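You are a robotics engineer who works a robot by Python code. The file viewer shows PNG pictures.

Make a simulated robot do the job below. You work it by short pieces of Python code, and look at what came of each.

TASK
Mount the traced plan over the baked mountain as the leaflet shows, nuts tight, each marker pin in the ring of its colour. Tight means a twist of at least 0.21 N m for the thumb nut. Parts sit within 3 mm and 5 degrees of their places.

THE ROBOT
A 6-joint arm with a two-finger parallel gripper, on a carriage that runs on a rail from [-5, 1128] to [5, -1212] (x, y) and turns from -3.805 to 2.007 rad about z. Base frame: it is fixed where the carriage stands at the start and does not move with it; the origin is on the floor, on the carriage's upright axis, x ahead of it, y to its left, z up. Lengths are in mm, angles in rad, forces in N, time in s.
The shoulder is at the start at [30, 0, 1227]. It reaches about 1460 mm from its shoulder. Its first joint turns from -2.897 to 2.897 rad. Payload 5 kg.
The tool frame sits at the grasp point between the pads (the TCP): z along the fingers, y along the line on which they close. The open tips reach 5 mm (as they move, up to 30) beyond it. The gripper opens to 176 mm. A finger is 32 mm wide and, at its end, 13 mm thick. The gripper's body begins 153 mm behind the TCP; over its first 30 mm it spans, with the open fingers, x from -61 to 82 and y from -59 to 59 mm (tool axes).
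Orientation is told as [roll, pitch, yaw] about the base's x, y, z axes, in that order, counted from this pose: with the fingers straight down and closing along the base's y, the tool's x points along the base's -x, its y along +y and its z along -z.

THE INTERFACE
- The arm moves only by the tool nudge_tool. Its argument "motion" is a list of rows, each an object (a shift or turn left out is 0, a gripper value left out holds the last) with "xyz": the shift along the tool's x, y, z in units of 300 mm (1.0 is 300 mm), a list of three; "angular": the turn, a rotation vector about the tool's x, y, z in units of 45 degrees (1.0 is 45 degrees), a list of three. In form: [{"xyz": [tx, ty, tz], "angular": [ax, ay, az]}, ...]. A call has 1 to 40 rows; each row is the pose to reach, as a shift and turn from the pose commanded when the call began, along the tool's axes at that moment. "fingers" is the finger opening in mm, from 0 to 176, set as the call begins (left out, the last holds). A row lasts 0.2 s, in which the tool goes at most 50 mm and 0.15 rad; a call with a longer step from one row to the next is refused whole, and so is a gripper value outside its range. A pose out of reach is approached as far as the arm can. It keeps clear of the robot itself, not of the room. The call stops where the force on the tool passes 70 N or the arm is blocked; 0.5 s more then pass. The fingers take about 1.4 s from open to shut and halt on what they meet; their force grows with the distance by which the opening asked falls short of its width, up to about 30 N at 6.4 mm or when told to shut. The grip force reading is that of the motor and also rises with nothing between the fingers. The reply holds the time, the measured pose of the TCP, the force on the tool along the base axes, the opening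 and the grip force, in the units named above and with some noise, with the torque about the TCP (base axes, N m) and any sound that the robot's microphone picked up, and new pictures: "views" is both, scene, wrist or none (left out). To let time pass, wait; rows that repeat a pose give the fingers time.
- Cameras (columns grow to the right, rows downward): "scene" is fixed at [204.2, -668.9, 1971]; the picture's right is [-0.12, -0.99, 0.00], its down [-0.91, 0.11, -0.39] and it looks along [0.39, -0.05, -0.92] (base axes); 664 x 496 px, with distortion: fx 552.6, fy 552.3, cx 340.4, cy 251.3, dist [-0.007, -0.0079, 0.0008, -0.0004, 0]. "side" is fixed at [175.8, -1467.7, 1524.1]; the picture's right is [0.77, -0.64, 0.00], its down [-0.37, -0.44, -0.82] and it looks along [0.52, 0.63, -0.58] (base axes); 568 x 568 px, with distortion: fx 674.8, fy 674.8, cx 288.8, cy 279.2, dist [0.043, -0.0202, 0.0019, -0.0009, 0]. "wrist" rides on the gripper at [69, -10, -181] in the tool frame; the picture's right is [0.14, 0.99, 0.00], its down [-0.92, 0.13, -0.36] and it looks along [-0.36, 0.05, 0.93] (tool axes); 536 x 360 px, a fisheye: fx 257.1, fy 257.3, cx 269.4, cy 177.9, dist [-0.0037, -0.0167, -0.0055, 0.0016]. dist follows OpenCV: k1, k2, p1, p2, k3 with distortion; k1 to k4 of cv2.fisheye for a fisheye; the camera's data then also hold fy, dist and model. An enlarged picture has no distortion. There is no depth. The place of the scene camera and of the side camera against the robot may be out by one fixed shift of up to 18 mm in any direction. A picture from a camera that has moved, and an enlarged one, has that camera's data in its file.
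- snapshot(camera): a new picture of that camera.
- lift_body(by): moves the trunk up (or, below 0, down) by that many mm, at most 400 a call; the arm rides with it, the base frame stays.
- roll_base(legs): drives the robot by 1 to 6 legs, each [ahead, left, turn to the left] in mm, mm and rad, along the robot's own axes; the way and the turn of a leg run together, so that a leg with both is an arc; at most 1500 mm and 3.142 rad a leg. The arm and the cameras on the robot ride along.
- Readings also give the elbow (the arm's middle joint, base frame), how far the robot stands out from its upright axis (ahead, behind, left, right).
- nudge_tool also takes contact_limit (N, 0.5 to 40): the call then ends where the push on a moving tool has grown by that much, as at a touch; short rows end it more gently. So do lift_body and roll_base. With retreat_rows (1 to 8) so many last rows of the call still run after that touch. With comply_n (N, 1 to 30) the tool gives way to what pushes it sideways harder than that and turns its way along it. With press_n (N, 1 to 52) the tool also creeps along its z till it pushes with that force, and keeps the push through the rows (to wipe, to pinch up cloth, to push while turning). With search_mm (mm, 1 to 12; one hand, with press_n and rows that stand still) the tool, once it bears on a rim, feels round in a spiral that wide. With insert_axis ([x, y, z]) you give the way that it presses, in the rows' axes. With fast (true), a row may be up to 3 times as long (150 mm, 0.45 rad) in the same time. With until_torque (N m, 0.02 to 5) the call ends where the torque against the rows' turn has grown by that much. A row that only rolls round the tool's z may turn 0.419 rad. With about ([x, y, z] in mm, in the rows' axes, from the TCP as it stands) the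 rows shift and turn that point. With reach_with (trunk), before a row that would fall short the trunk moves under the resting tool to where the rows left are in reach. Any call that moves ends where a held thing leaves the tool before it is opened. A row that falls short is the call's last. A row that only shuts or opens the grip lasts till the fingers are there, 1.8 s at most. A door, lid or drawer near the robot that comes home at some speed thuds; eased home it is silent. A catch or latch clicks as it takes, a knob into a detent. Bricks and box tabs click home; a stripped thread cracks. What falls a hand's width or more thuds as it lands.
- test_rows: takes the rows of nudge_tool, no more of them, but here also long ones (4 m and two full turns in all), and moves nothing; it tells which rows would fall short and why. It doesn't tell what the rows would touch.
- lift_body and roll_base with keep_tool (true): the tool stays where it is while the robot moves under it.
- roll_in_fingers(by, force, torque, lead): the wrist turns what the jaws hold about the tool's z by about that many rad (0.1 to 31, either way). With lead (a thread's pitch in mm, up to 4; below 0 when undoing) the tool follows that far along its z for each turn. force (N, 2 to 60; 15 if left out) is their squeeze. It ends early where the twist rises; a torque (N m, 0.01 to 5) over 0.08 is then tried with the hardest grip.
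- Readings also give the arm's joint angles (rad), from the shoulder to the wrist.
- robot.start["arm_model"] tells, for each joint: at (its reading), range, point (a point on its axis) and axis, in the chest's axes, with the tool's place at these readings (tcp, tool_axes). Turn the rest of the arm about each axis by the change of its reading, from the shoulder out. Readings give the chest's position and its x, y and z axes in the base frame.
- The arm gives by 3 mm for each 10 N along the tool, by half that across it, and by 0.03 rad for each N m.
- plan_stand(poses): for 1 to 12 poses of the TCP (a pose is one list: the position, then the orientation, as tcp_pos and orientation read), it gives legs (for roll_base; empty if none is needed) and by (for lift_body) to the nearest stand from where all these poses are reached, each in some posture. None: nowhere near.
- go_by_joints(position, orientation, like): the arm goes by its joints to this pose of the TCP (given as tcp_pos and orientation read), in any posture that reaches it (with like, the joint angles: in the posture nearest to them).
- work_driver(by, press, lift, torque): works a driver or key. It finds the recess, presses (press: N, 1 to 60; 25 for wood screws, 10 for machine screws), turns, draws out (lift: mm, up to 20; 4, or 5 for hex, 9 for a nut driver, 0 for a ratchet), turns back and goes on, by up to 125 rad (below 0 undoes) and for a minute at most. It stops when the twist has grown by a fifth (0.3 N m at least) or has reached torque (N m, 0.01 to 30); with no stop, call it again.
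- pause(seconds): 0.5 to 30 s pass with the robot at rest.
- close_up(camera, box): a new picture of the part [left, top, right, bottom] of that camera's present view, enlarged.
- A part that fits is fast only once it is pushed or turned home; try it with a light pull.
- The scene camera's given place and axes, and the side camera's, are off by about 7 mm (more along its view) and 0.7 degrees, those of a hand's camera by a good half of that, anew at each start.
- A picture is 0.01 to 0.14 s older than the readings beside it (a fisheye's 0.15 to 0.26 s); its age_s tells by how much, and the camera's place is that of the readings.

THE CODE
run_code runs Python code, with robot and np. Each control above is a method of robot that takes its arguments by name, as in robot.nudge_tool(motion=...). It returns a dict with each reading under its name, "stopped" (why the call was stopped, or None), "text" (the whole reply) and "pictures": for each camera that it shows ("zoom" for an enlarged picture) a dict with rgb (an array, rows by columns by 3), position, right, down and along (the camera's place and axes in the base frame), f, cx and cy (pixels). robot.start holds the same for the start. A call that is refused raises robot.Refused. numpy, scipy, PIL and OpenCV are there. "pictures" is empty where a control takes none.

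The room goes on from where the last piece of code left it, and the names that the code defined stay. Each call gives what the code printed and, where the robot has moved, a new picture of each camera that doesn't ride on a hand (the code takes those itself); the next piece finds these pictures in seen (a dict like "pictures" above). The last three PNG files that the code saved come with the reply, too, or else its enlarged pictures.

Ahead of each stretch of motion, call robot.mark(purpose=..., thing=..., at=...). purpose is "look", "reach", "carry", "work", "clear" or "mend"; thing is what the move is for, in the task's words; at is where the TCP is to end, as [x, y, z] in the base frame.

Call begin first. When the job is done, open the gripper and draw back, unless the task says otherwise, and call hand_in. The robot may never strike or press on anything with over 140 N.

Request:
begin()

```text
The code runs in /workdir/runs/start0.
clock: 0.0
tcp_pos: [426.3, -724.7, 1093.7]
orientation: [-0.001, 0.001, 0.0]
contact_force: [0.9, 0.8, -0.2]
moment: [-0.01, 0.02, 0.01]
grip_width: 176.0
gripper_force: 0.0
joint angles: [1.07, 0.679, 0.0, 1.614, 0.0, 0.848, -1.07]
elbow: [242.9, -389.1, 1705.4]
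trunk travel left (down, up): [-194.0, 156.0]
robot x, y, heading: [-2.0, 2.3, 0.002]
stands out: [493.0, 247.0, 1358.0, 1443.0]
chest position: [-0.1, 0.2, 1228.5]
chest axes: [[1.0, 0.0, 0.0], [0.0, 1.0, 0.0], [0.0, 0.0, 1.0]]
at 0 s; pictures: scene, side
```

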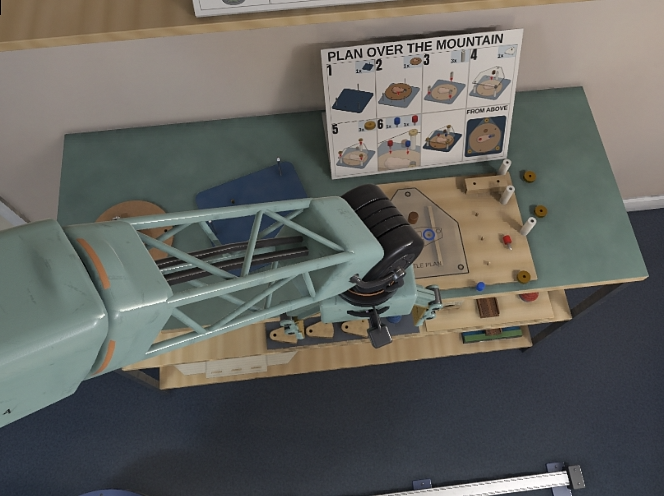

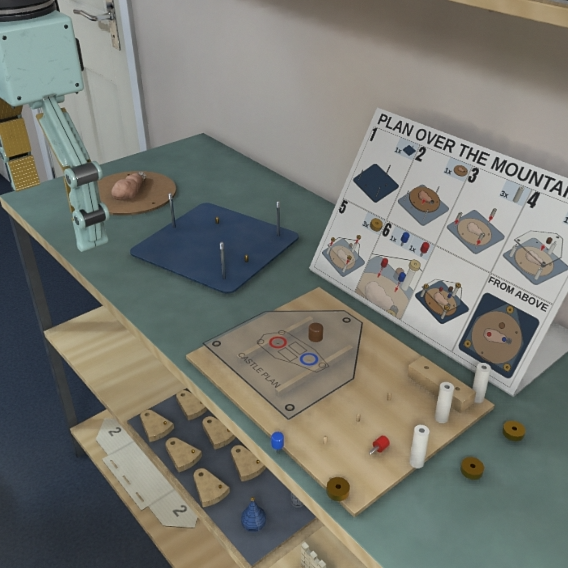

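```python
from PIL import Image
import os
def sv(r,name,key=None):
    p=r['pictures'] if 'pictures' in r else r
    k=key or list(p.keys())[0]
    Image.fromarray(np.asarray(p[k]['rgb']).astype('uint8')).save(name+'.png'); return p[k]
print(robot.start.keys())
print(robot.start['arm_model'])
for k,v in robot.start['pictures'].items(): print(k,{a:b for a,b in v.items() if a!='rgb'})
r=robot.close_up(camera='scene',box=[315,25,525,185]); a=sv(r,'a');print({k:b for k,b in a.items() if k!='rgb'}, a['rgb'].shape)
r=robot.close_up(camera='side',box=[300,100,568,400]); sv(r,'b');
r=robot.snapshot(camera='wrist'); a=sv(r,'c');print({k:b for k,b in a.items() if k!='rgb'}, a['rgb'].shape)
```

```text
dict_keys(['stopped', 'text', 'clock', 'tcp_pos', 'orientation', 'contact_force', 'moment', 'grip_width', 'gripper_force', 'joint angles', 'elbow', 'trunk travel left (down, up)', 'robot x, y, heading', 'stands out', 'chest position', 'chest axes', 'pictures', 'arm_model'])
{'at': [1.06971, 0.67893, 0.0, 1.61443, -0.00017, 0.84823, -1.06971], 'range': [[-2.86234, 2.86234], [-1.46608, 2.05949], [0.0, 0.0], [0.03491, 2.56563], [-2.86234, 2.86234], [-2.00713, 2.00713], [-3.00197, 3.00197]], 'point': [[30.0, 0.0, -178.0], [30.0, 0.0, 0.0], [88.8, -107.3, 151.7], [242.8, -388.5, 477.3], [311.3, -513.6, 411.5], [426.6, -724.1, 200.0], [426.6, -724.1, 130.0]], 'axis': [[0.0, 0.0, -1.0], [0.8771, 0.4803, 0.0], [0.0, 0.0, 0.0], [0.8771, 0.4803, 0.0], [0.3603, -0.658, -0.6612], [0.8771, 0.4804, -0.0001], [0.0, -0.0001, -1.0]], 'slides': [False, False, False, False, False, False, False], 'tcp': [426.6, -724.1, -133.0], 'tool_axes': [[-1.0, 0.0, 0.0], [0.0, 1.0, -0.0001], [0.0, -0.0001, -1.0]]}
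scene {'position': array([ 204.2, -668.9, 1971. ]), 'right': array([-0.1159, -0.9933,  0.    ]), 'down': array([-0.9146,  0.1068, -0.3899]), 'along': array([ 0.3873, -0.0452, -0.9208]), 'f': 552.6, 'cx': 340.4, 'cy': 251.3, 'fy': 552.3, 'dist': array([-0.007 , -0.0079,  0.0008, -0.0004,  0.    ]), 'model': 'radial', 'age_s': 0.034}
wrist {'position': array([ 357.6, -734.5, 1275.8]), 'right': array([-0.1381,  0.9904, -0.0013]), 'down': array([0.9229, 0.1292, 0.3629]), 'along': array([ 0.3596,  0.0489, -0.9318]), 'f': 257.1, 'cx': 269.4, 'cy': 177.9, 'fy': 257.3, 'dist': array([-0.0037, -0.0167, -0.0055,  0.0016]), 'model': 'fisheye', 'age_s': 0.212}
side {'position': array([  175.8, -1467.7,  1524.1]), 'right': array([ 0.7665, -0.6422,  0.    ]), 'down': array([-0.3708, -0.4426, -0.8165]), 'along': array([ 0.5243,  0.6259, -0.5774]), 'f': 674.8, 'cx': 288.8, 'cy': 279.2, 'fy': 674.8, 'dist': array([ 0.043 , -0.0202,  0.0019, -0.0009,  0.    ]), 'model': 'radial', 'age_s': 0.027}
{'position': array([ 204.2, -668.9, 1971. ]), 'right': array([-0.1159, -0.9933,  0.    ]), 'down': array([-0.9146,  0.1068, -0.3899]), 'along': array([ 0.3873, -0.0452, -0.9208]), 'f': 1709.3, 'cx': 84.7, 'cy': 703.2, 'age_s': 0.034} (498, 664, 3)
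{'position': array([ 357.6, -734.5, 1275.8]), 'right': array([-0.1381,  0.9904, -0.0013]), 'down': array([0.9229, 0.1292, 0.3629]), 'along': array([ 0.3596,  0.0489, -0.9318]), 'f': 257.1, 'cx': 269.4, 'cy': 177.9, 'fy': 257.3, 'dist': array([-0.0037, -0.0167, -0.0055,  0.0016]), 'model': 'fisheye', 'age_s': 0.212} (360, 536, 3)
at 0 s; pictures: a.png, b.png, c.png
```

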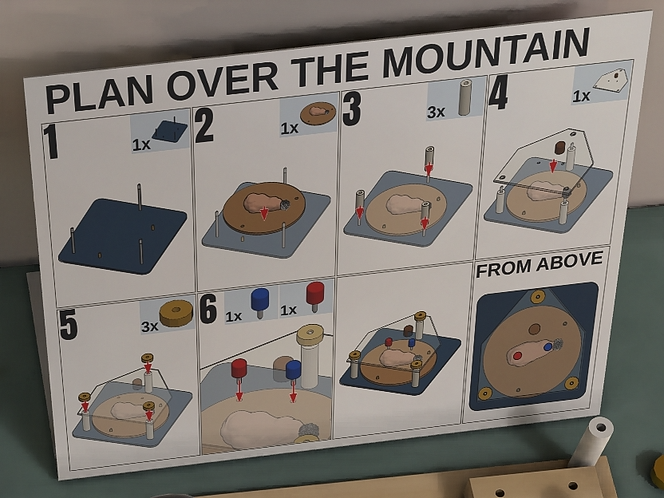

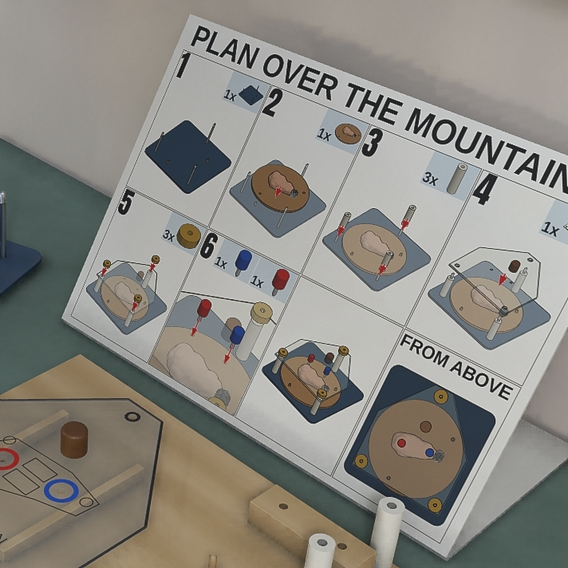

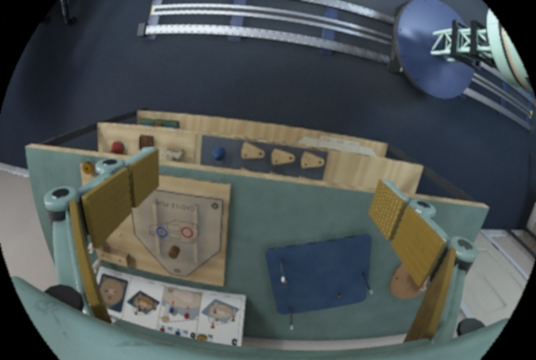

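```python
def big(r,name,s=1.5):
    p=r['pictures']; k=list(p.keys())[0]
    im=Image.fromarray(np.asarray(p[k]['rgb']).astype('uint8'))
    im=im.resize((int(im.width*s),int(im.height*s)),Image.LANCZOS); im.save(name+'.png'); return p[k]
big(robot.close_up(camera='scene',box=[455,105,525,165]),'a');
big(robot.close_up(camera='scene',box=[325,55,425,125]),'b');
big(robot.close_up(camera='side',box=[450,280,550,385]),'c');
```

```text
at 0 s; pictures: a.png, b.png, c.png
```

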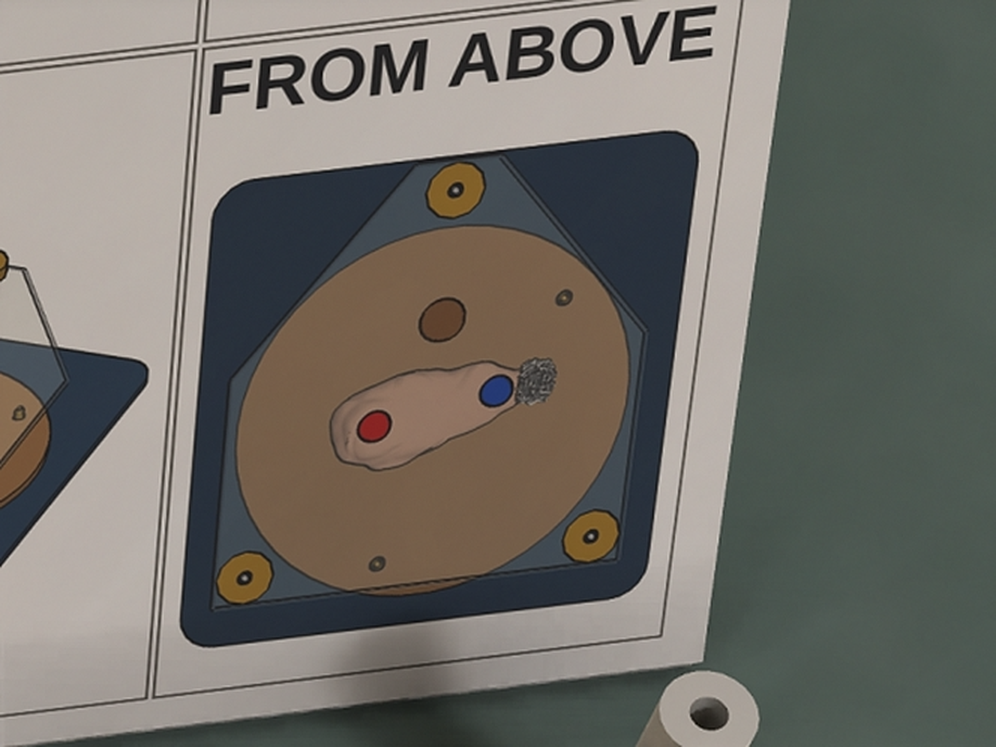

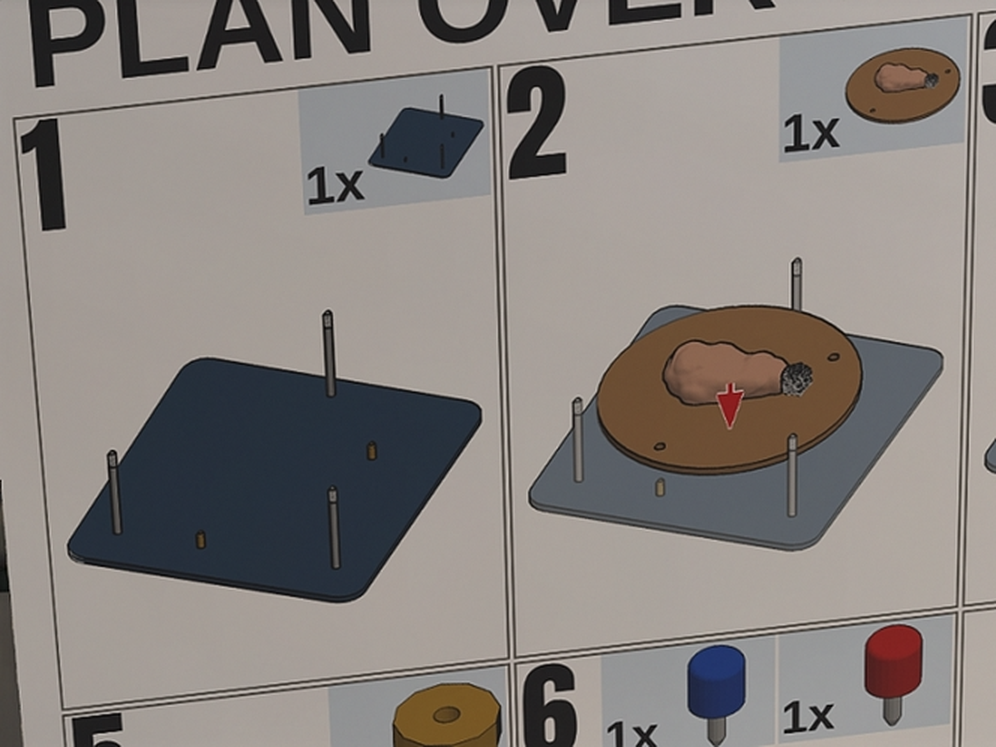

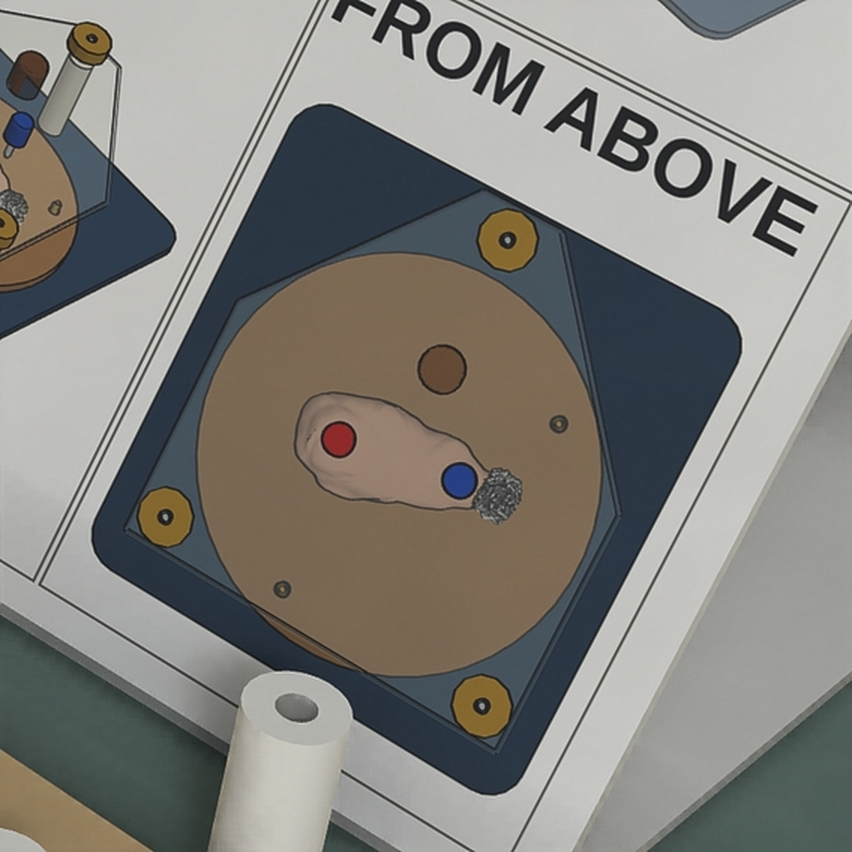

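```python
Z={}
Z['mtn']=big(robot.close_up(camera='side',box=[90,145,185,240]),'a');
Z['base']=big(robot.close_up(camera='side',box=[125,150,305,330]),'b');
Z['plan']=big(robot.close_up(camera='side',box=[195,270,375,450]),'c');
```

```text
at 0 s; pictures: a.png, b.png, c.png
```

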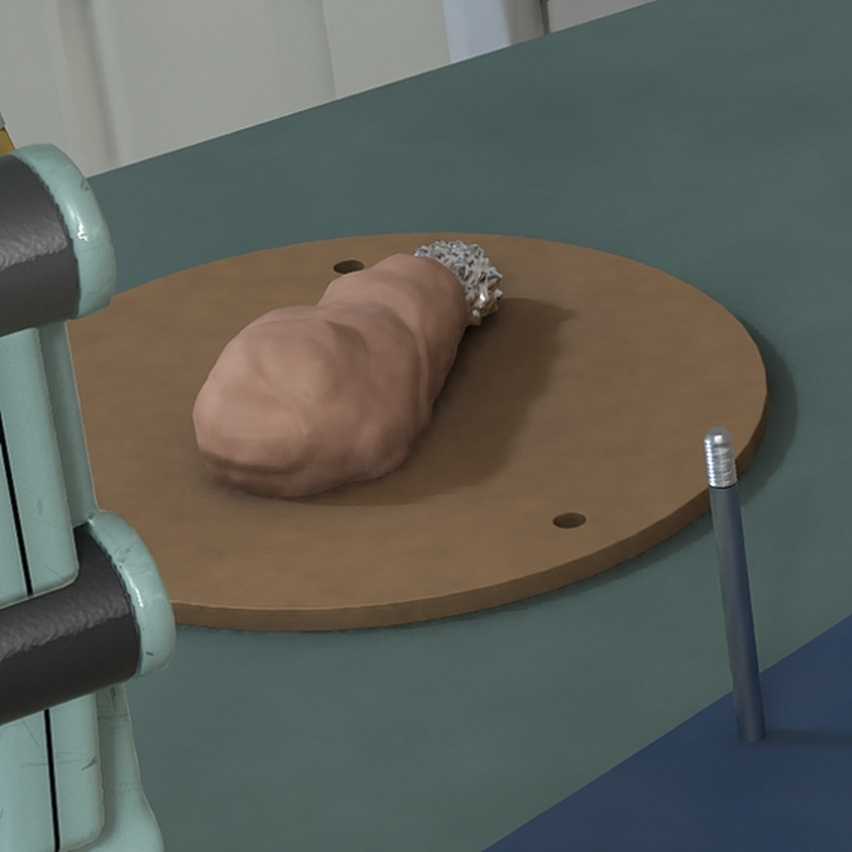

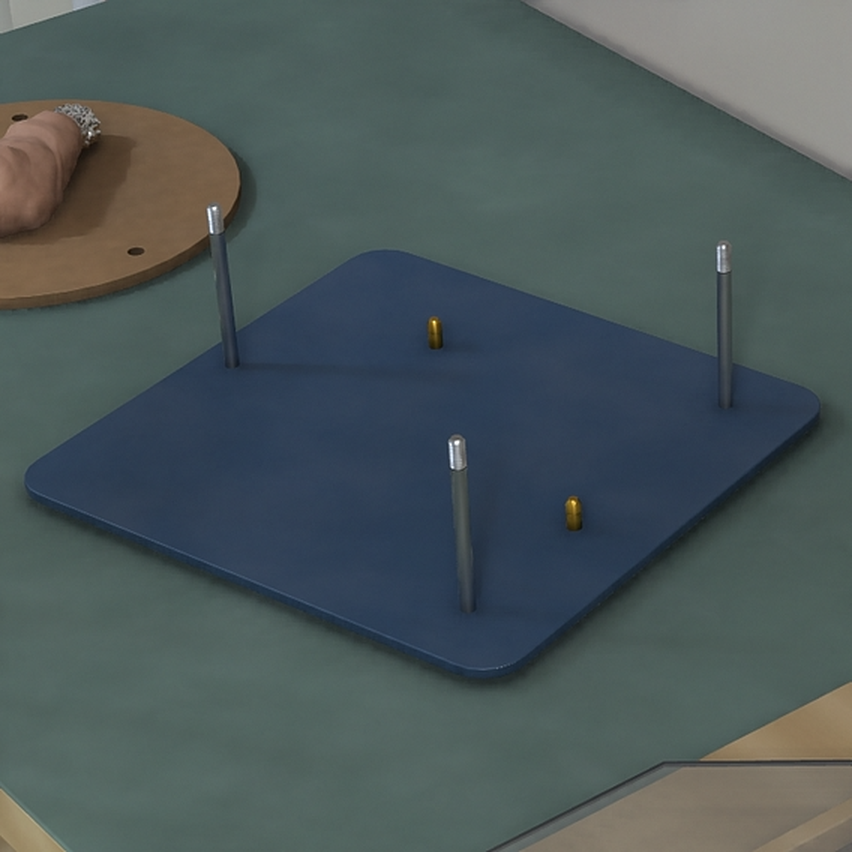

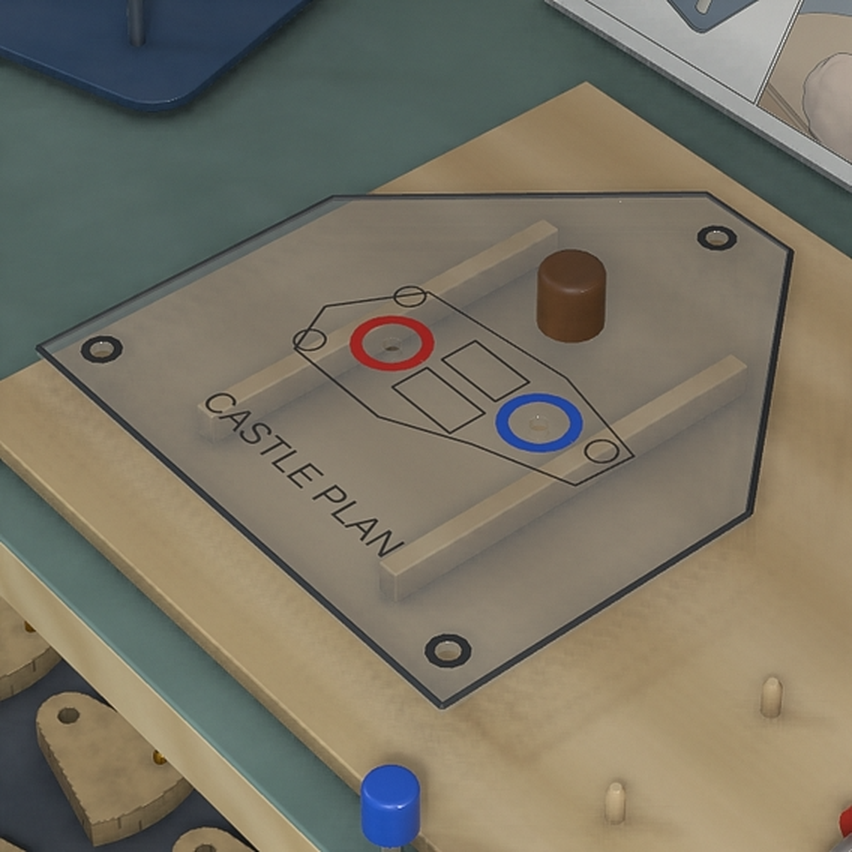

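```python
Z['s1']=big(robot.close_up(camera='side',box=[255,390,405,540]),'a');
Z['s2']=big(robot.close_up(camera='side',box=[390,345,540,495]),'b');
Z['s3']=big(robot.close_up(camera='scene',box=[410,150,610,300]),'c');
```

```text
at 0 s; pictures: a.png, b.png, c.png
```

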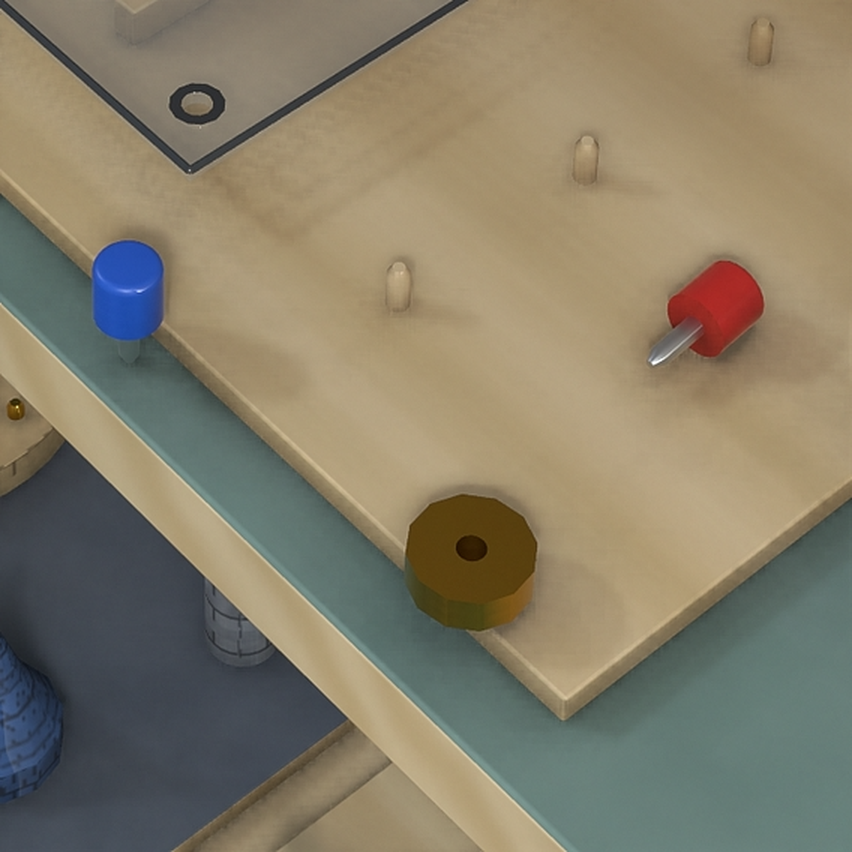

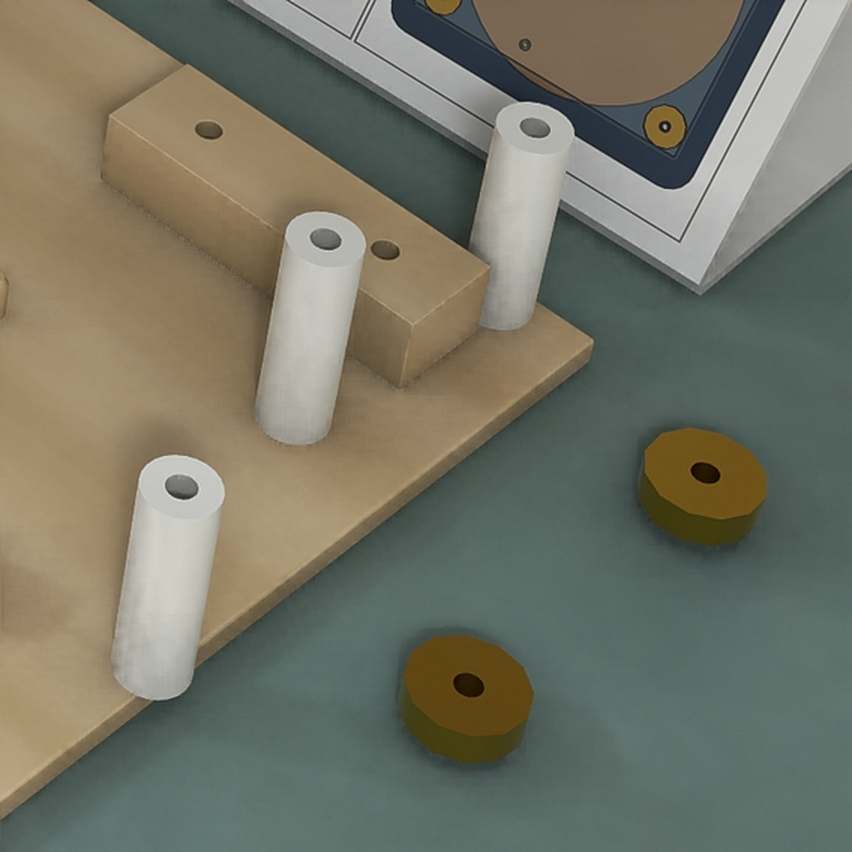

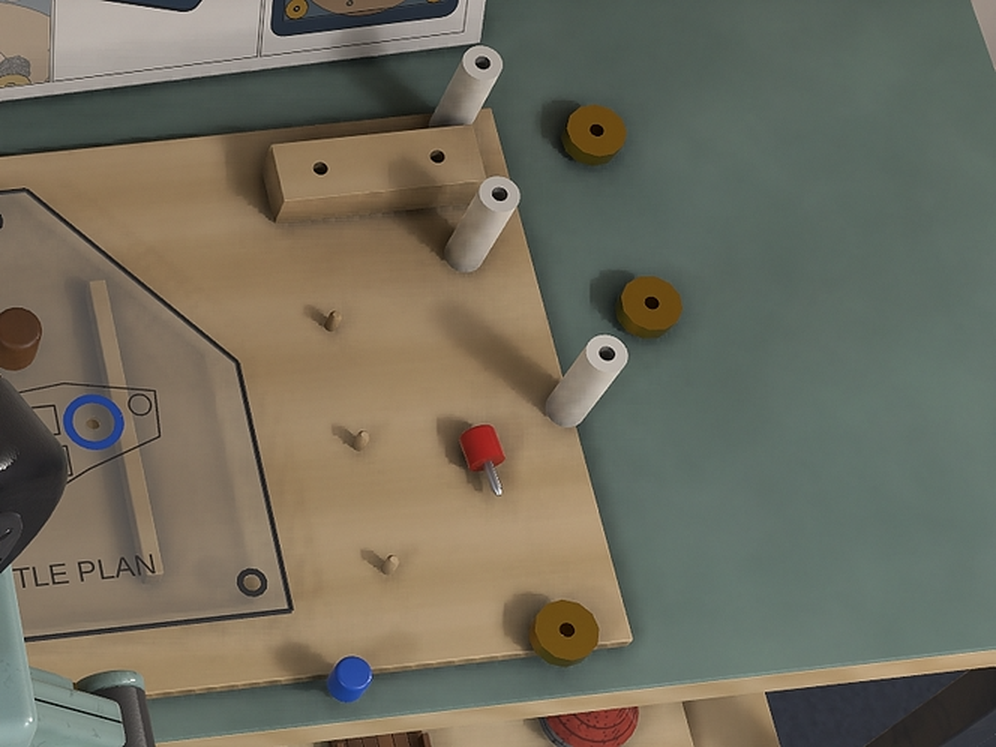

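```python
import cv2
from scipy.spatial.transform import Rotation as Rot
from scipy.optimize import least_squares
np.set_printoptions(precision=3,suppress=True,linewidth=160)
def Rcam(p):
    R=np.array([p['right'],p['down'],p['along']],float).T
    u,s,vt=np.linalg.svd(R); return u@vt
def ray(p,u,v,s=1.5):
    u=(u+.5)/s-.5; v=(v+.5)/s-.5
    d=np.array([(u-p['cx'])/p['f'],(v-p['cy'])/p['f'],1]); d=Rcam(p)@d
    return np.array(p['position'],float),d/np.linalg.norm(d)
def tri(*rays):
    A=np.zeros((3,3));b=np.zeros(3)
    for o,d in rays:
        M=np.eye(3)-np.outer(d,d);A+=M;b+=M@o
    x=np.linalg.solve(A,b)
    return x,[round(float(np.linalg.norm(np.cross(x-o,d))),2) for o,d in rays]
for n,(k,a,b) in dict(sp1=('s2',(535,127),(483,62)),sp2=('s2',(325,239),(499,193)),sp3=('s2',(181,486),(607,353)),n1=('s2',(705,472),(597,130)),n2=('s2',(468,684),(652,302)),n3=('s1',(471,547),(567,630)),
   h1=('s2',(208,129),(320,168)),h2=('s2',(385,249),(437,156)),blue=('s1',(127,265),(351,672)),redtip=('s1',(652,361),(499,493)),corner=('s1',(566,699),(632,640)),ph=('s1',(197,103),(251,582)),bluering=('plan',(539,422),(94,421))).items():
    print(n,tri(ray(Z[k],*a),ray(Z['s3'],*b)))
Z['bl1']=big(robot.close_up(camera='side',box=[248,412,308,472]),'a');
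Z['bl2']=big(robot.close_up(camera='scene',box=[460,230,540,300]),'b');
Z['l6']=big(robot.close_up(camera='scene',box=[330,105,470,185]),'c');
print({k:b for k,b in Z['bl1'].items() if k!='rgb'})
```

```text
sp1 (array([  821.219, -1117.622,   900.381]), [6.72, 6.72])
sp2 (array([  754.021, -1109.354,   899.592]), [6.9, 6.9])
sp3 (array([  671.194, -1137.706,   899.374]), [6.78, 6.78])
n1 (array([  809.999, -1185.389,   846.016]), [6.73, 6.73])
n2 (array([  717.919, -1188.234,   845.559]), [6.97, 6.97])
n3 (array([  562.274, -1107.636,   853.985]), [7.09, 7.09])
h1 (array([  794.611, -1044.986,   864.397]), [7.05, 7.05])
h2 (array([  795.198, -1100.326,   863.676]), [6.87, 6.87])
blue (array([  550.468, -1007.417,   864.157]), [7.52, 7.52])
redtip (array([  630.482, -1094.75 ,   849.908]), [7.21, 7.21])
corner (array([  559.176, -1140.518,   839.565]), [7.03, 7.03])
ph (array([ 598.293, -974.824,  858.043]), [7.43, 7.43])
bluering (array([ 681.316, -919.994,  859.67 ]), [7.63, 7.63])
{'position': array([  175.8, -1467.7,  1524.1]), 'right': array([ 0.766, -0.642,  0.   ]), 'down': array([-0.371, -0.443, -0.817]), 'along': array([ 0.524,  0.626, -0.577]), 'f': 6400.8, 'cx': 385.7, 'cy': -1254.0, 'age_s': 0.027}
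at 0 s; pictures: a.png, b.png, c.png
```

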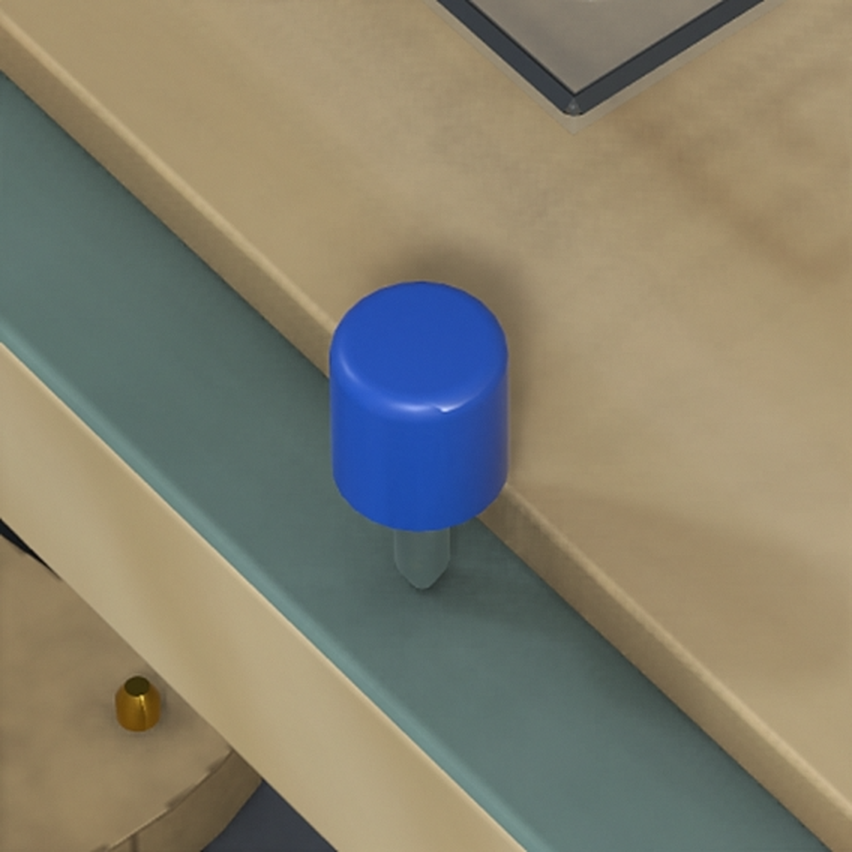

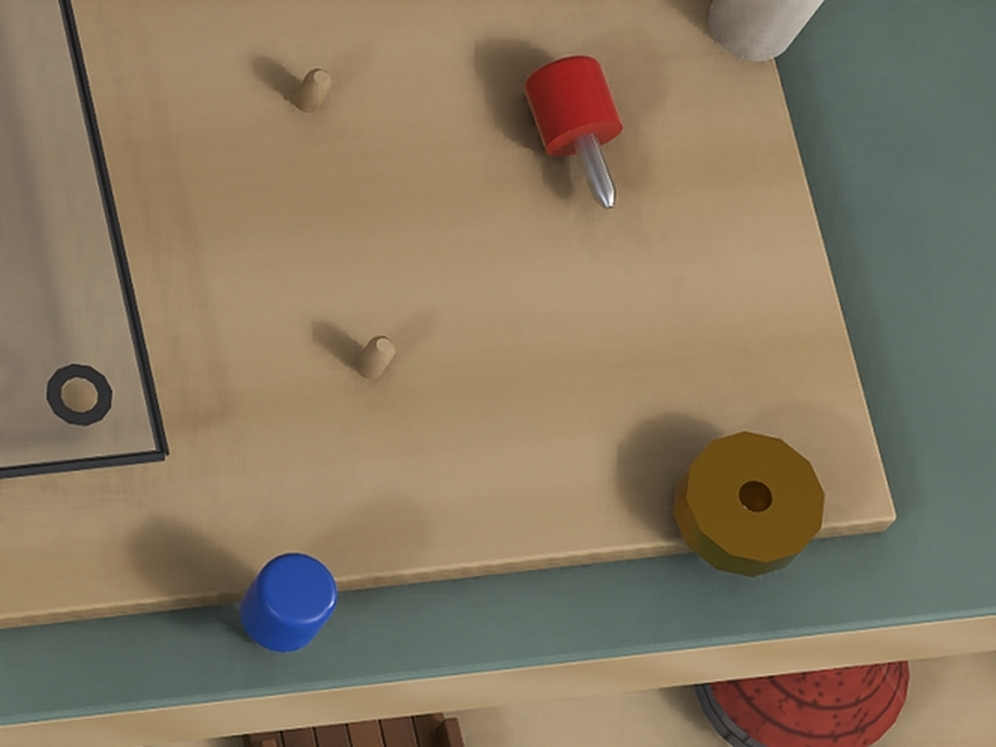

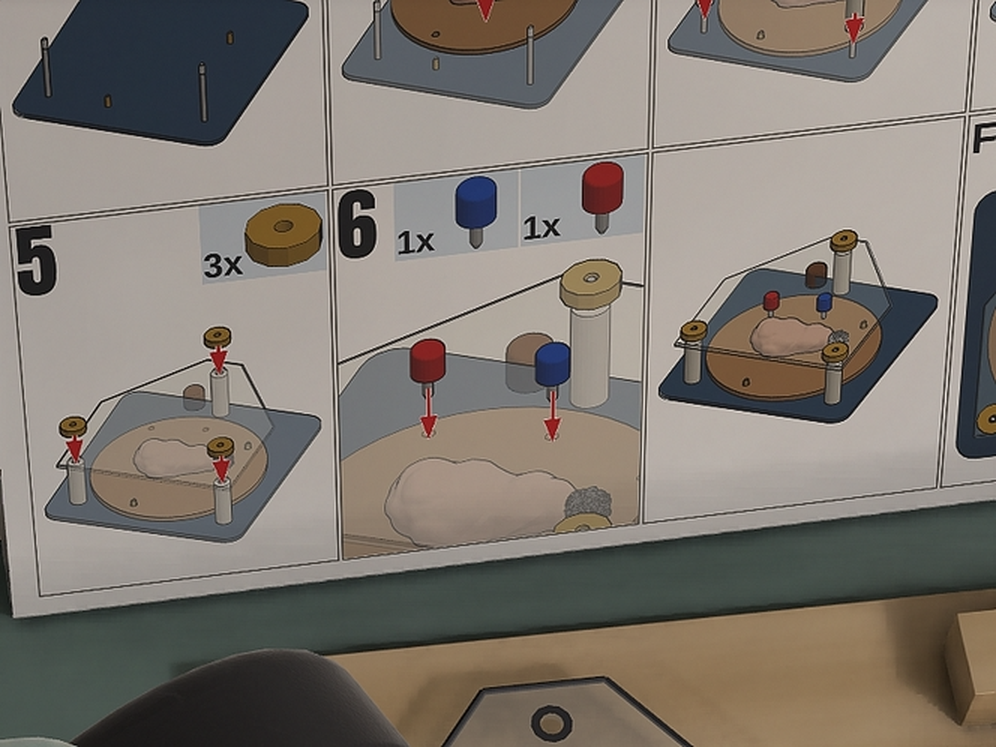

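```python
r=robot.snapshot(camera='wrist'); print(r.keys()); print(r['text'])
r=robot.close_up(camera='wrist',box=[250,225,400,335]); print(r.keys()); print(r['text'])
Z['w1']=big(r,'a',2);
Z['w2']=big(robot.close_up(camera='wrist',box=[100,185,250,290]),'b',2);
Z['sc_base']=big(robot.close_up(camera='scene',box=[90,140,320,290]),'c');
for k in ['w1','w2']: print({k:b for k,b in Z[k].items() if k!='rgb'})
```

```text
dict_keys(['stopped', 'text', 'taken', 'pictures'])
taken
dict_keys(['stopped', 'text', '2.78 times; it has an f, cx and cy of its own', 'pictures'])
2.78 times; it has an f, cx and cy of its own
{'position': array([ 357.6, -734.5, 1275.8]), 'right': array([-0.138,  0.99 , -0.001]), 'down': array([0.923, 0.129, 0.363]), 'along': array([ 0.36 ,  0.049, -0.932]), 'f': 715.6, 'cx': 62.0, 'cy': -83.2, 'age_s': 0.212}
{'position': array([ 357.6, -734.5, 1275.8]), 'right': array([-0.138,  0.99 , -0.001]), 'down': array([0.923, 0.129, 0.363]), 'along': array([ 0.36 ,  0.049, -0.932]), 'f': 687.0, 'cx': 587.7, 'cy': 64.0, 'age_s': 0.212}
at 0 s; pictures: a.png, b.png, c.png
```

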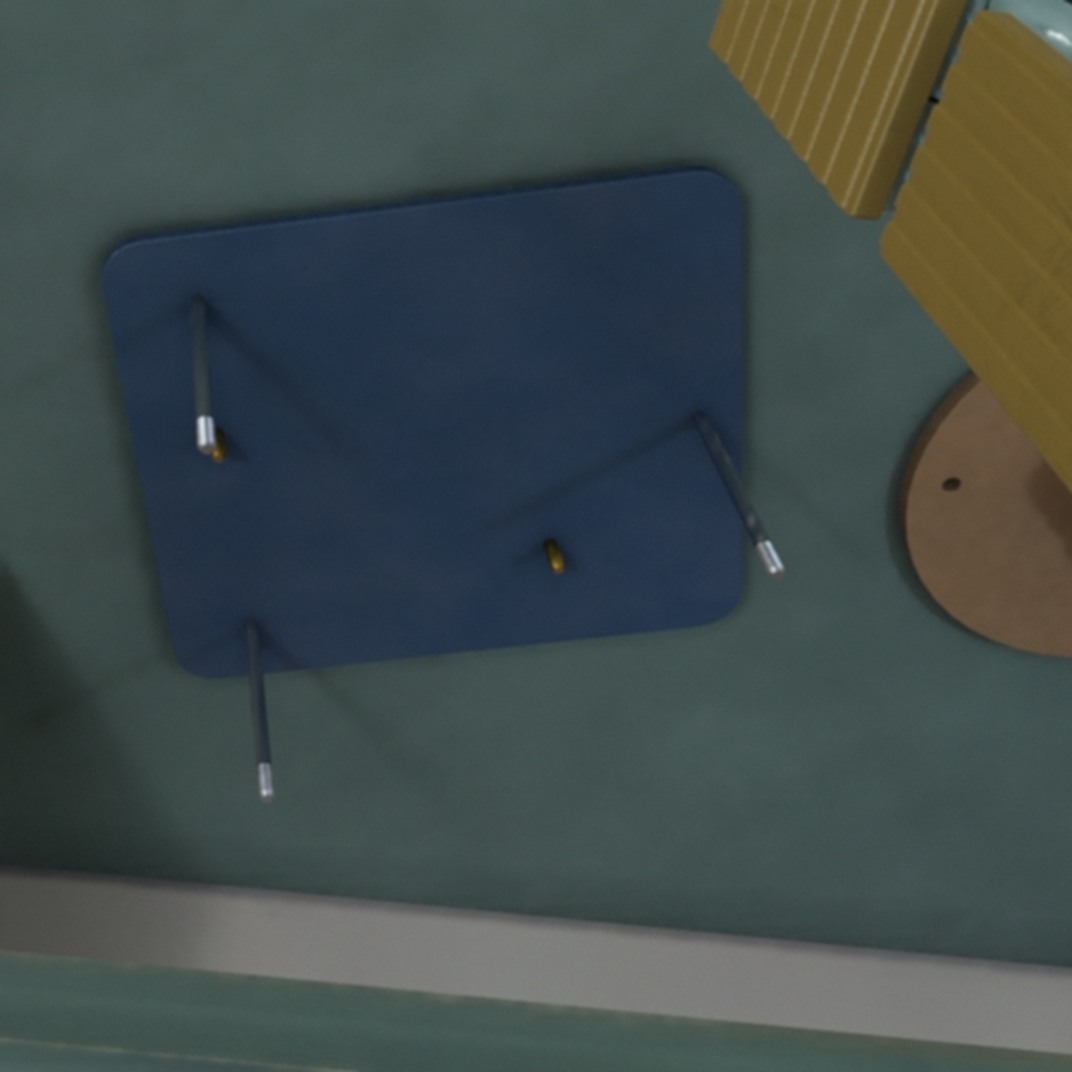

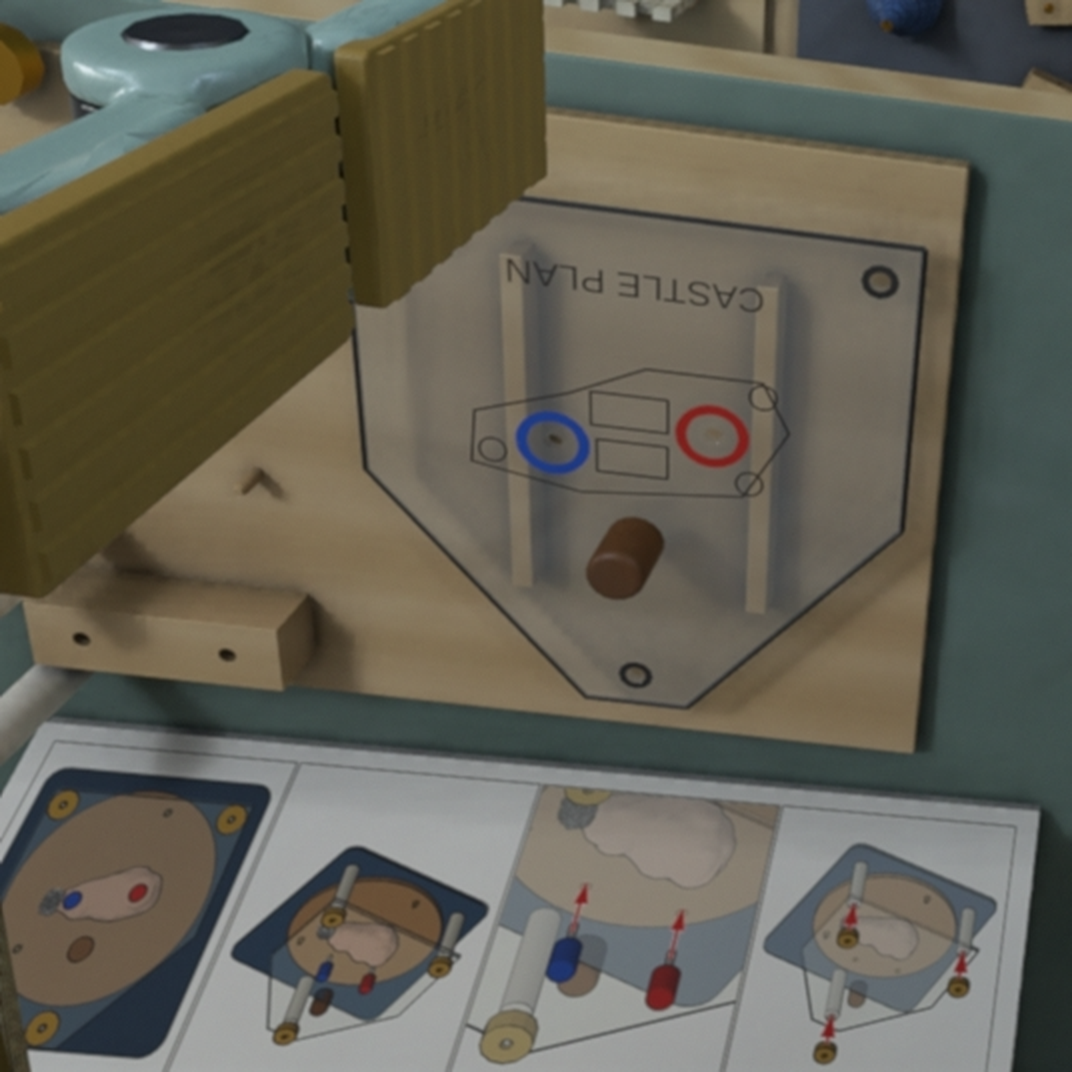

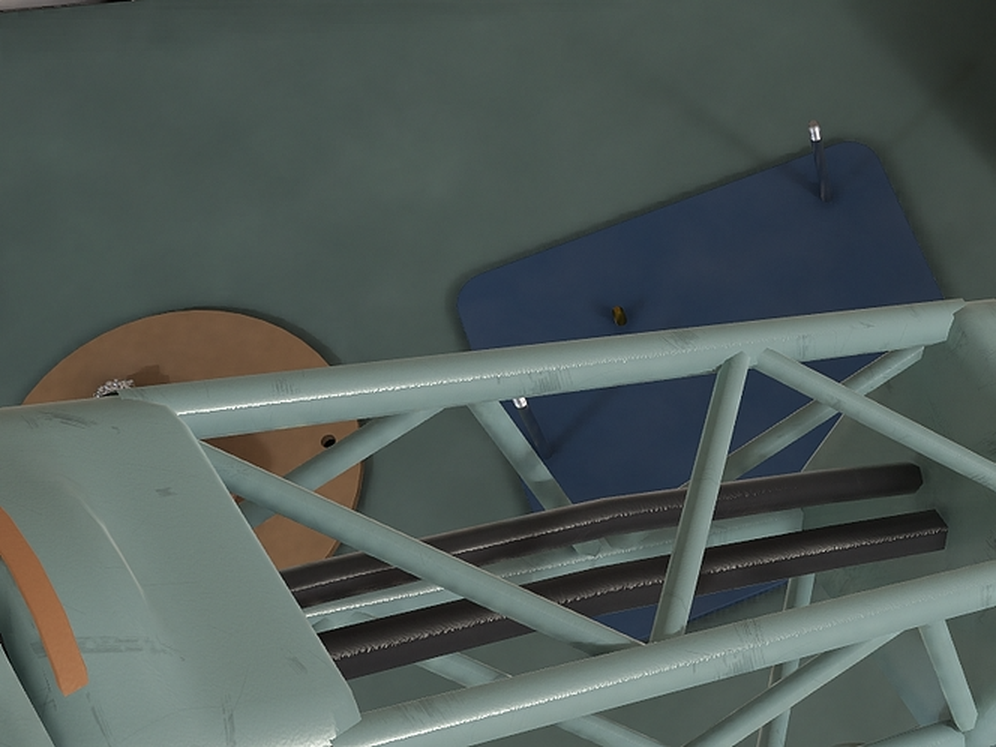

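```python
from scipy.ndimage import map_coordinates, gaussian_filter
from PIL import ImageDraw
COR={c:np.zeros(6) for c in ['scene','side','wrist']}
def cpose(p,cor=None):
    c=(cor or COR)[p['cam']]; R=p['R0']
    return R@Rot.from_rotvec(c[3:]).as_matrix(), p['t0']+R@c[:3]
def prep(p,cam):
    p=dict(p); p['cam']=cam; p['R0']=Rcam(p); p['t0']=np.array(p['position'],float); return p
def proj(p,X,cor=None):
    R,t=cpose(p,cor); q=(np.asarray(X,float)-t)@R
    x=q[...,0]/q[...,2]; y=q[...,1]/q[...,2]
    m=p.get('model')
    if m=='fisheye':
        r=np.hypot(q[...,0],q[...,1]); th=np.arctan2(r,q[...,2]); k=p['dist']
        td=th*(1+k[0]*th**2+k[1]*th**4+k[2]*th**6+k[3]*th**8); x=q[...,0]/r*td; y=q[...,1]/r*td
    elif m=='radial':
        k=p['dist']; r2=x*x+y*y; s=1+k[0]*r2+k[1]*r2*r2
        x,y=x*s+2*k[2]*x*y+k[3]*(r2+2*x*x), y*s+k[2]*(r2+2*y*y)+2*k[3]*x*y
    return np.stack([p['f']*x+p['cx'],p.get('fy',p['f'])*y+p['cy']],-1)
def ray2(p,uv):
    R,t=cpose(p); d=R@np.array([(uv[0]-p['cx'])/p['f'],(uv[1]-p['cy'])/p['f'],1]); return t,d/np.linalg.norm(d)
def onz(p,uv,z):
    o,d=ray2(p,uv); return o+d*(z-o[2])/d[2]
FULL={c:prep(robot.start['pictures'][c],c) for c in COR}
def snap(cam):
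    FULL[cam]=prep(robot.snapshot(camera=cam)['pictures'][cam],cam); return FULL[cam]
def zoom(cam,X,mag=6):
    p=FULL[cam]; H,W=p['rgb'].shape[:2]; u,v=proj(p,X)
    w=W/mag/2; h=H/mag/2
    if cam=='wrist':
        R,t=cpose(p); q=(np.array(X,float)-t)@R; c=q[2]/np.linalg.norm(q); w=h=w*c
    if not(0<u<W and 0<v<H): return None
    box=[max(0,u-w),max(0,v-h),min(W,u+w),min(H,v+h)]
    r=robot.close_up(camera=cam,box=[int(round(b)) for b in box])
    return prep(r['pictures']['zoom'],cam)
def basis(n):
    n=np.array(n,float);n/=np.linalg.norm(n); a=np.cross([0,1,0],n) if abs(n[1])<.9 else np.cross([1,0,0],n); a/=np.linalg.norm(a); return a,np.cross(n,a),n
def circ(X,r,n=(0,0,1),N=48):
    a,b,_=basis(n); t=np.linspace(0,2*np.pi,N,endpoint=False); return np.array(X)+r*(np.outer(np.cos(t),a)+np.outer(np.sin(t),b))
def samp(p,uv):
    if 'sm' not in p: p['sm']=gaussian_filter(p['rgb'].astype(np.float32),(.6,.6,0))
    return np.stack([map_coordinates(p['sm'][...,c],[uv[...,1],uv[...,0]],order=1,mode='nearest') for c in range(3)],-1)
def fitcirc(p,X,r,search=3,n=(0,0,1),sign=0,arc=None,fixr=False,band=None):
    # sign: +1 brighter outside, -1 darker outside
    a,b,n=basis(n); X=np.array(X,float)
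    t=np.linspace(0,2*np.pi,72,endpoint=False) if arc is None else np.linspace(arc[0],arc[1],72)
    D=np.outer(np.cos(t),a)+np.outer(np.sin(t),b)
    def ed(d): return np.linalg.norm(d,axis=-1) if sign==0 else sign*d.sum(-1)/1.7
    if search>0:
        st=max(.3,search/20); g=np.arange(-search,search+.01,st); G=np.array([X+i*a+j*b for i in g for j in g]); e=max(.5,st)
        s=ed(samp(p,proj(p,G[:,None]+D[None,::2]*(r+e)))-samp(p,proj(p,G[:,None]+D[None,::2]*(r-e))))
        s=(np.sign(s)*np.sqrt(abs(s))).mean(1); X=G[s.argmax()]
    band=band or min(1.0,r*.3)
    for it in range(3):
        rr=r+np.linspace(-band,band,41); px=np.linalg.norm(X-cpose(p)[1])/p['f']*.8
        E=ed(samp(p,proj(p,X+D[:,None]*(rr+px)[None,:,None]))-samp(p,proj(p,X+D[:,None]*(rr-px)[None,:,None])))
        Wt=np.clip(E-E.max(1,keepdims=True)*.75,0,None)+1e-9; re=(Wt*rr).sum(1)/Wt.sum(1); w=np.clip(E.max(1)/max(np.median(E.max(1)),1e-3),0,1)
        s=least_squares(lambda q:np.r_[w*(np.hypot(re*np.cos(t)-q[0],re*np.sin(t)-q[1])-q[2]),(q[2]-r)*(1000 if fixr else 0)],[0,0,r],loss='soft_l1',f_scale=.1)
        X=X+s.x[0]*a+s.x[1]*b; r=s.x[2]
    return X,r,float(np.median(abs(s.fun)))
def tile(p,X,half=40,size=250,marks=(),label='',uv=None):
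    u,v=proj(p,X) if uv is None else uv; s=size/(2*half)
    M=np.array([[s,0,size/2-s*u],[0,s,size/2-s*v]]); im=Image.fromarray(cv2.warpAffine(p['rgb'].astype('uint8'),M,(size,size),flags=cv2.INTER_CUBIC))
    d=ImageDraw.Draw(im)
    for m in marks:
        for q in proj(p,np.atleast_2d(m)):
            x,y=M@np.r_[q,1]; d.rectangle([round(x),round(y),round(x)+ (1 if size>400 else 0),round(y)+(1 if size>400 else 0)],fill=(0,255,0))
    d.text((3,3),label,fill=(255,255,0)); return im
def sheet(tiles,name='a',cols=4):
    w,h=tiles[0].size; cols=min(cols,len(tiles)); rows=-(-len(tiles)//cols); S=Image.new('RGB',(w*cols,h*rows))
    for i,t in enumerate(tiles): S.paste(t,((i%cols)*w,(i//cols)*h))
    S.save(name+'.png')
OBS=[]; P={}
def light(p): return {k:v for k,v in p.items() if k not in('rgb','sm')}
def addobs(p,name,uv,sig=.5): OBS.append((light(p),name,np.array(uv,float),sig))
EXTRA=[]
def BA(verbose=True):
    names=sorted({o[1] for o in OBS})
    for n in names:
        if n not in P: P[n]=tri(*[ray2(o[0],o[2]) for o in OBS if o[1]==n])[0]
    P0={n:np.array(P[n],float) for n in names}
    def unpack(x): return {c:x[6*i:6*i+6]*[1,1,1,.001,.001,.001] for i,c in enumerate(COR)},{n:x[18+3*i:21+3*i] for i,n in enumerate(names)}
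    def res(x):
        cor,pts=unpack(x); out=[]
        Rc={c:Rot.from_rotvec(cor[c][3:]).as_matrix() for c in cor}
        for p,n,uv,sg in OBS:
            X=pts[n]
            if n.startswith('T_'): X=p['toolR']@X+p['toolt']
            q=((X-p['t0'])@p['R0']-cor[p['cam']][:3])@Rc[p['cam']]
            out.append((np.array([p['f']*q[0]/q[2]+p['cx'],p['f']*q[1]/q[2]+p['cy']])-uv)/sg)
        for c in cor: out.append(cor[c]/(np.array([2.5,2.5,3,.005,.005,.005]) if c=='wrist' else np.array([9,9,11,.009,.009,.009])))
        for f in EXTRA: out.append(np.atleast_1d(f(pts,cor)))
        out+= [(pts[n]-P0[n])/300 for n in names]
        return np.concatenate(out)
    x0=np.concatenate([COR[c]*[1,1,1,1000,1000,1000] for c in COR]+[P[n] for n in names])
    s=least_squares(res,x0,loss='soft_l1',f_scale=2.5,max_nfev=60)
    cor,pts=unpack(s.x); COR.update(cor); P.update(pts)
    sd=np.sqrt(np.diag(np.linalg.pinv(s.jac.T@s.jac)))
    if verbose:
        for i,c in enumerate(COR): print(c,s.x[6*i:6*i+6],'sd',sd[6*i:6*i+6])
        for i,n in enumerate(names):
            print(n,P[n].round(2),'sd',sd[18+3*i:21+3*i].round(1),' '.join('%s%.1f'%(o[0]['cam'][:2],np.linalg.norm(s.fun[2*j:2*j+2])*o[3]) for j,o in enumerate(OBS) if o[1]==n))
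def ob(k,cam,s,d,sig=1.5):
    p=prep(Z[k],cam)
    for n,uv in d.items(): addobs(p,n,(np.array(uv)+.5)/s-.5,sig)
ob('s2','side',1.5,dict(sp1=(535,127),sp2=(325,239),sp3=(181,486),n1=(705,472),n2=(468,684),h1=(208,129),h2=(385,249)))
ob('s1','side',1.5,dict(n3=(471,547),phR=(197,103)))
ob('plan','side',1.5,dict(ringB=(539,422),ringR=(392,343),phL=(101,349),phT=(716,238)))
ob('base','side',1.5,dict(postA=(213,207),postB=(724,245),postC=(457,440),pegA=(434,320),pegB=(573,499)),2)
ob('mtn','side',1.5,dict(dh1=(569,520)))
ob('s3','scene',1.5,dict(sp1=(483,62),sp2=(499,193),sp3=(607,353),n1=(597,130),n2=(652,302),n3=(567,630),h1=(320,168),h2=(437,156),phR=(251,582),ringB=(94,421)))
ob('l6','scene',1.5,dict(phT=(551,723)))
ob('sc_base','scene',1.5,dict(postB=(813,124),pegA=(617,309),dh1=(328,441)))
ob('w1','wrist',2,dict(postA=(777,571),postB=(266,796),postC=(207,448),pegA=(558,569),pegB=(219,458),dh1=(952,484)))
ob('w2','wrist',2,dict(ringB=(553,442),ringR=(712,436),phL=(880,281),phT=(635,675),h1=(227,654),h2=(81,638)))
BA()
```

```text
scene [-0.595  5.951  1.383 -6.213  0.721 -0.008] sd [6.604 6.828 8.014 5.717 5.482 4.159]
side [ 3.389  5.69   2.246 -2.73   4.45   2.723] sd [6.007 6.371 7.717 5.412 5.144 5.179]
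wrist [ 0.154  0.517 -0.75  -0.884 -0.169 -1.282] sd [2.418 2.419 2.93  4.582 4.323 3.979]
dh1 [ 768.27 -334.7   826.05] sd [6.9 7.1 8.2] si0.1 sc0.1 wr0.2
h1 [  793.81 -1049.52   850.69] sd [5.9 4.7 6.4] si0.2 sc0.1 wr0.2
h2 [  793.96 -1105.25   850.48] sd [5.9 5.1 6.4] si0.2 sc0.2 wr0.2
n1 [  808.17 -1190.79   833.36] sd [6.3 5.7 6.8] si0.1 sc0.3
n2 [  715.46 -1193.3    833.31] sd [5.5 5.7 6.7] si0.1 sc0.2
n3 [  559.65 -1111.71   841.8 ] sd [4.2 5.  6.5] si0.1 sc0.1
pegA [ 820.45 -491.26  841.07] sd [6.9 5.3 7.5] si0.5 sc0.2 wr0.2
pegB [ 781.59 -638.05  841.59] sd [6.2 4.1 7. ] si0.2 wr0.2
phL [ 596.2  -806.86  845.7 ] sd [4.3 3.4 6.4] si0.0 wr0.0
phR [ 596.57 -978.17  844.79] sd [4.3 4.2 6.4] si0.0 sc0.1
phT [ 786.89 -892.81  845.09] sd [5.8 3.9 6.4] si0.5 sc0.3 wr0.4
postA [ 745.2  -449.59  902.92] sd [6.6 6.  7.3] si0.5 wr0.3
postB [ 883.31 -606.7   902.88] sd [7.2 4.3 6.5] si0.2 sc0.2 wr0.3
postC [ 718.06 -656.35  903.11] sd [5.4 3.7 6.2] si0.0 wr0.0
ringB [ 680.58 -923.04  845.33] sd [4.9 3.9 6.3] si0.1 sc0.5 wr0.4
ringR [ 669.45 -864.46  845.36] sd [4.8 3.7 6.3] si0.0 wr0.0
sp1 [  820.04 -1122.75   887.51] sd [6.2 5.2 6.2] si0.1 sc0.2
sp2 [  752.42 -1114.2    886.96] sd [5.6 5.1 6.1] si0.1 sc0.2
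sp3 [  668.99 -1142.43   887.4 ] sd [4.9 5.2 6.1] si0.0 sc0.1
at 0 s; pictures: none, as the robot has not moved
```

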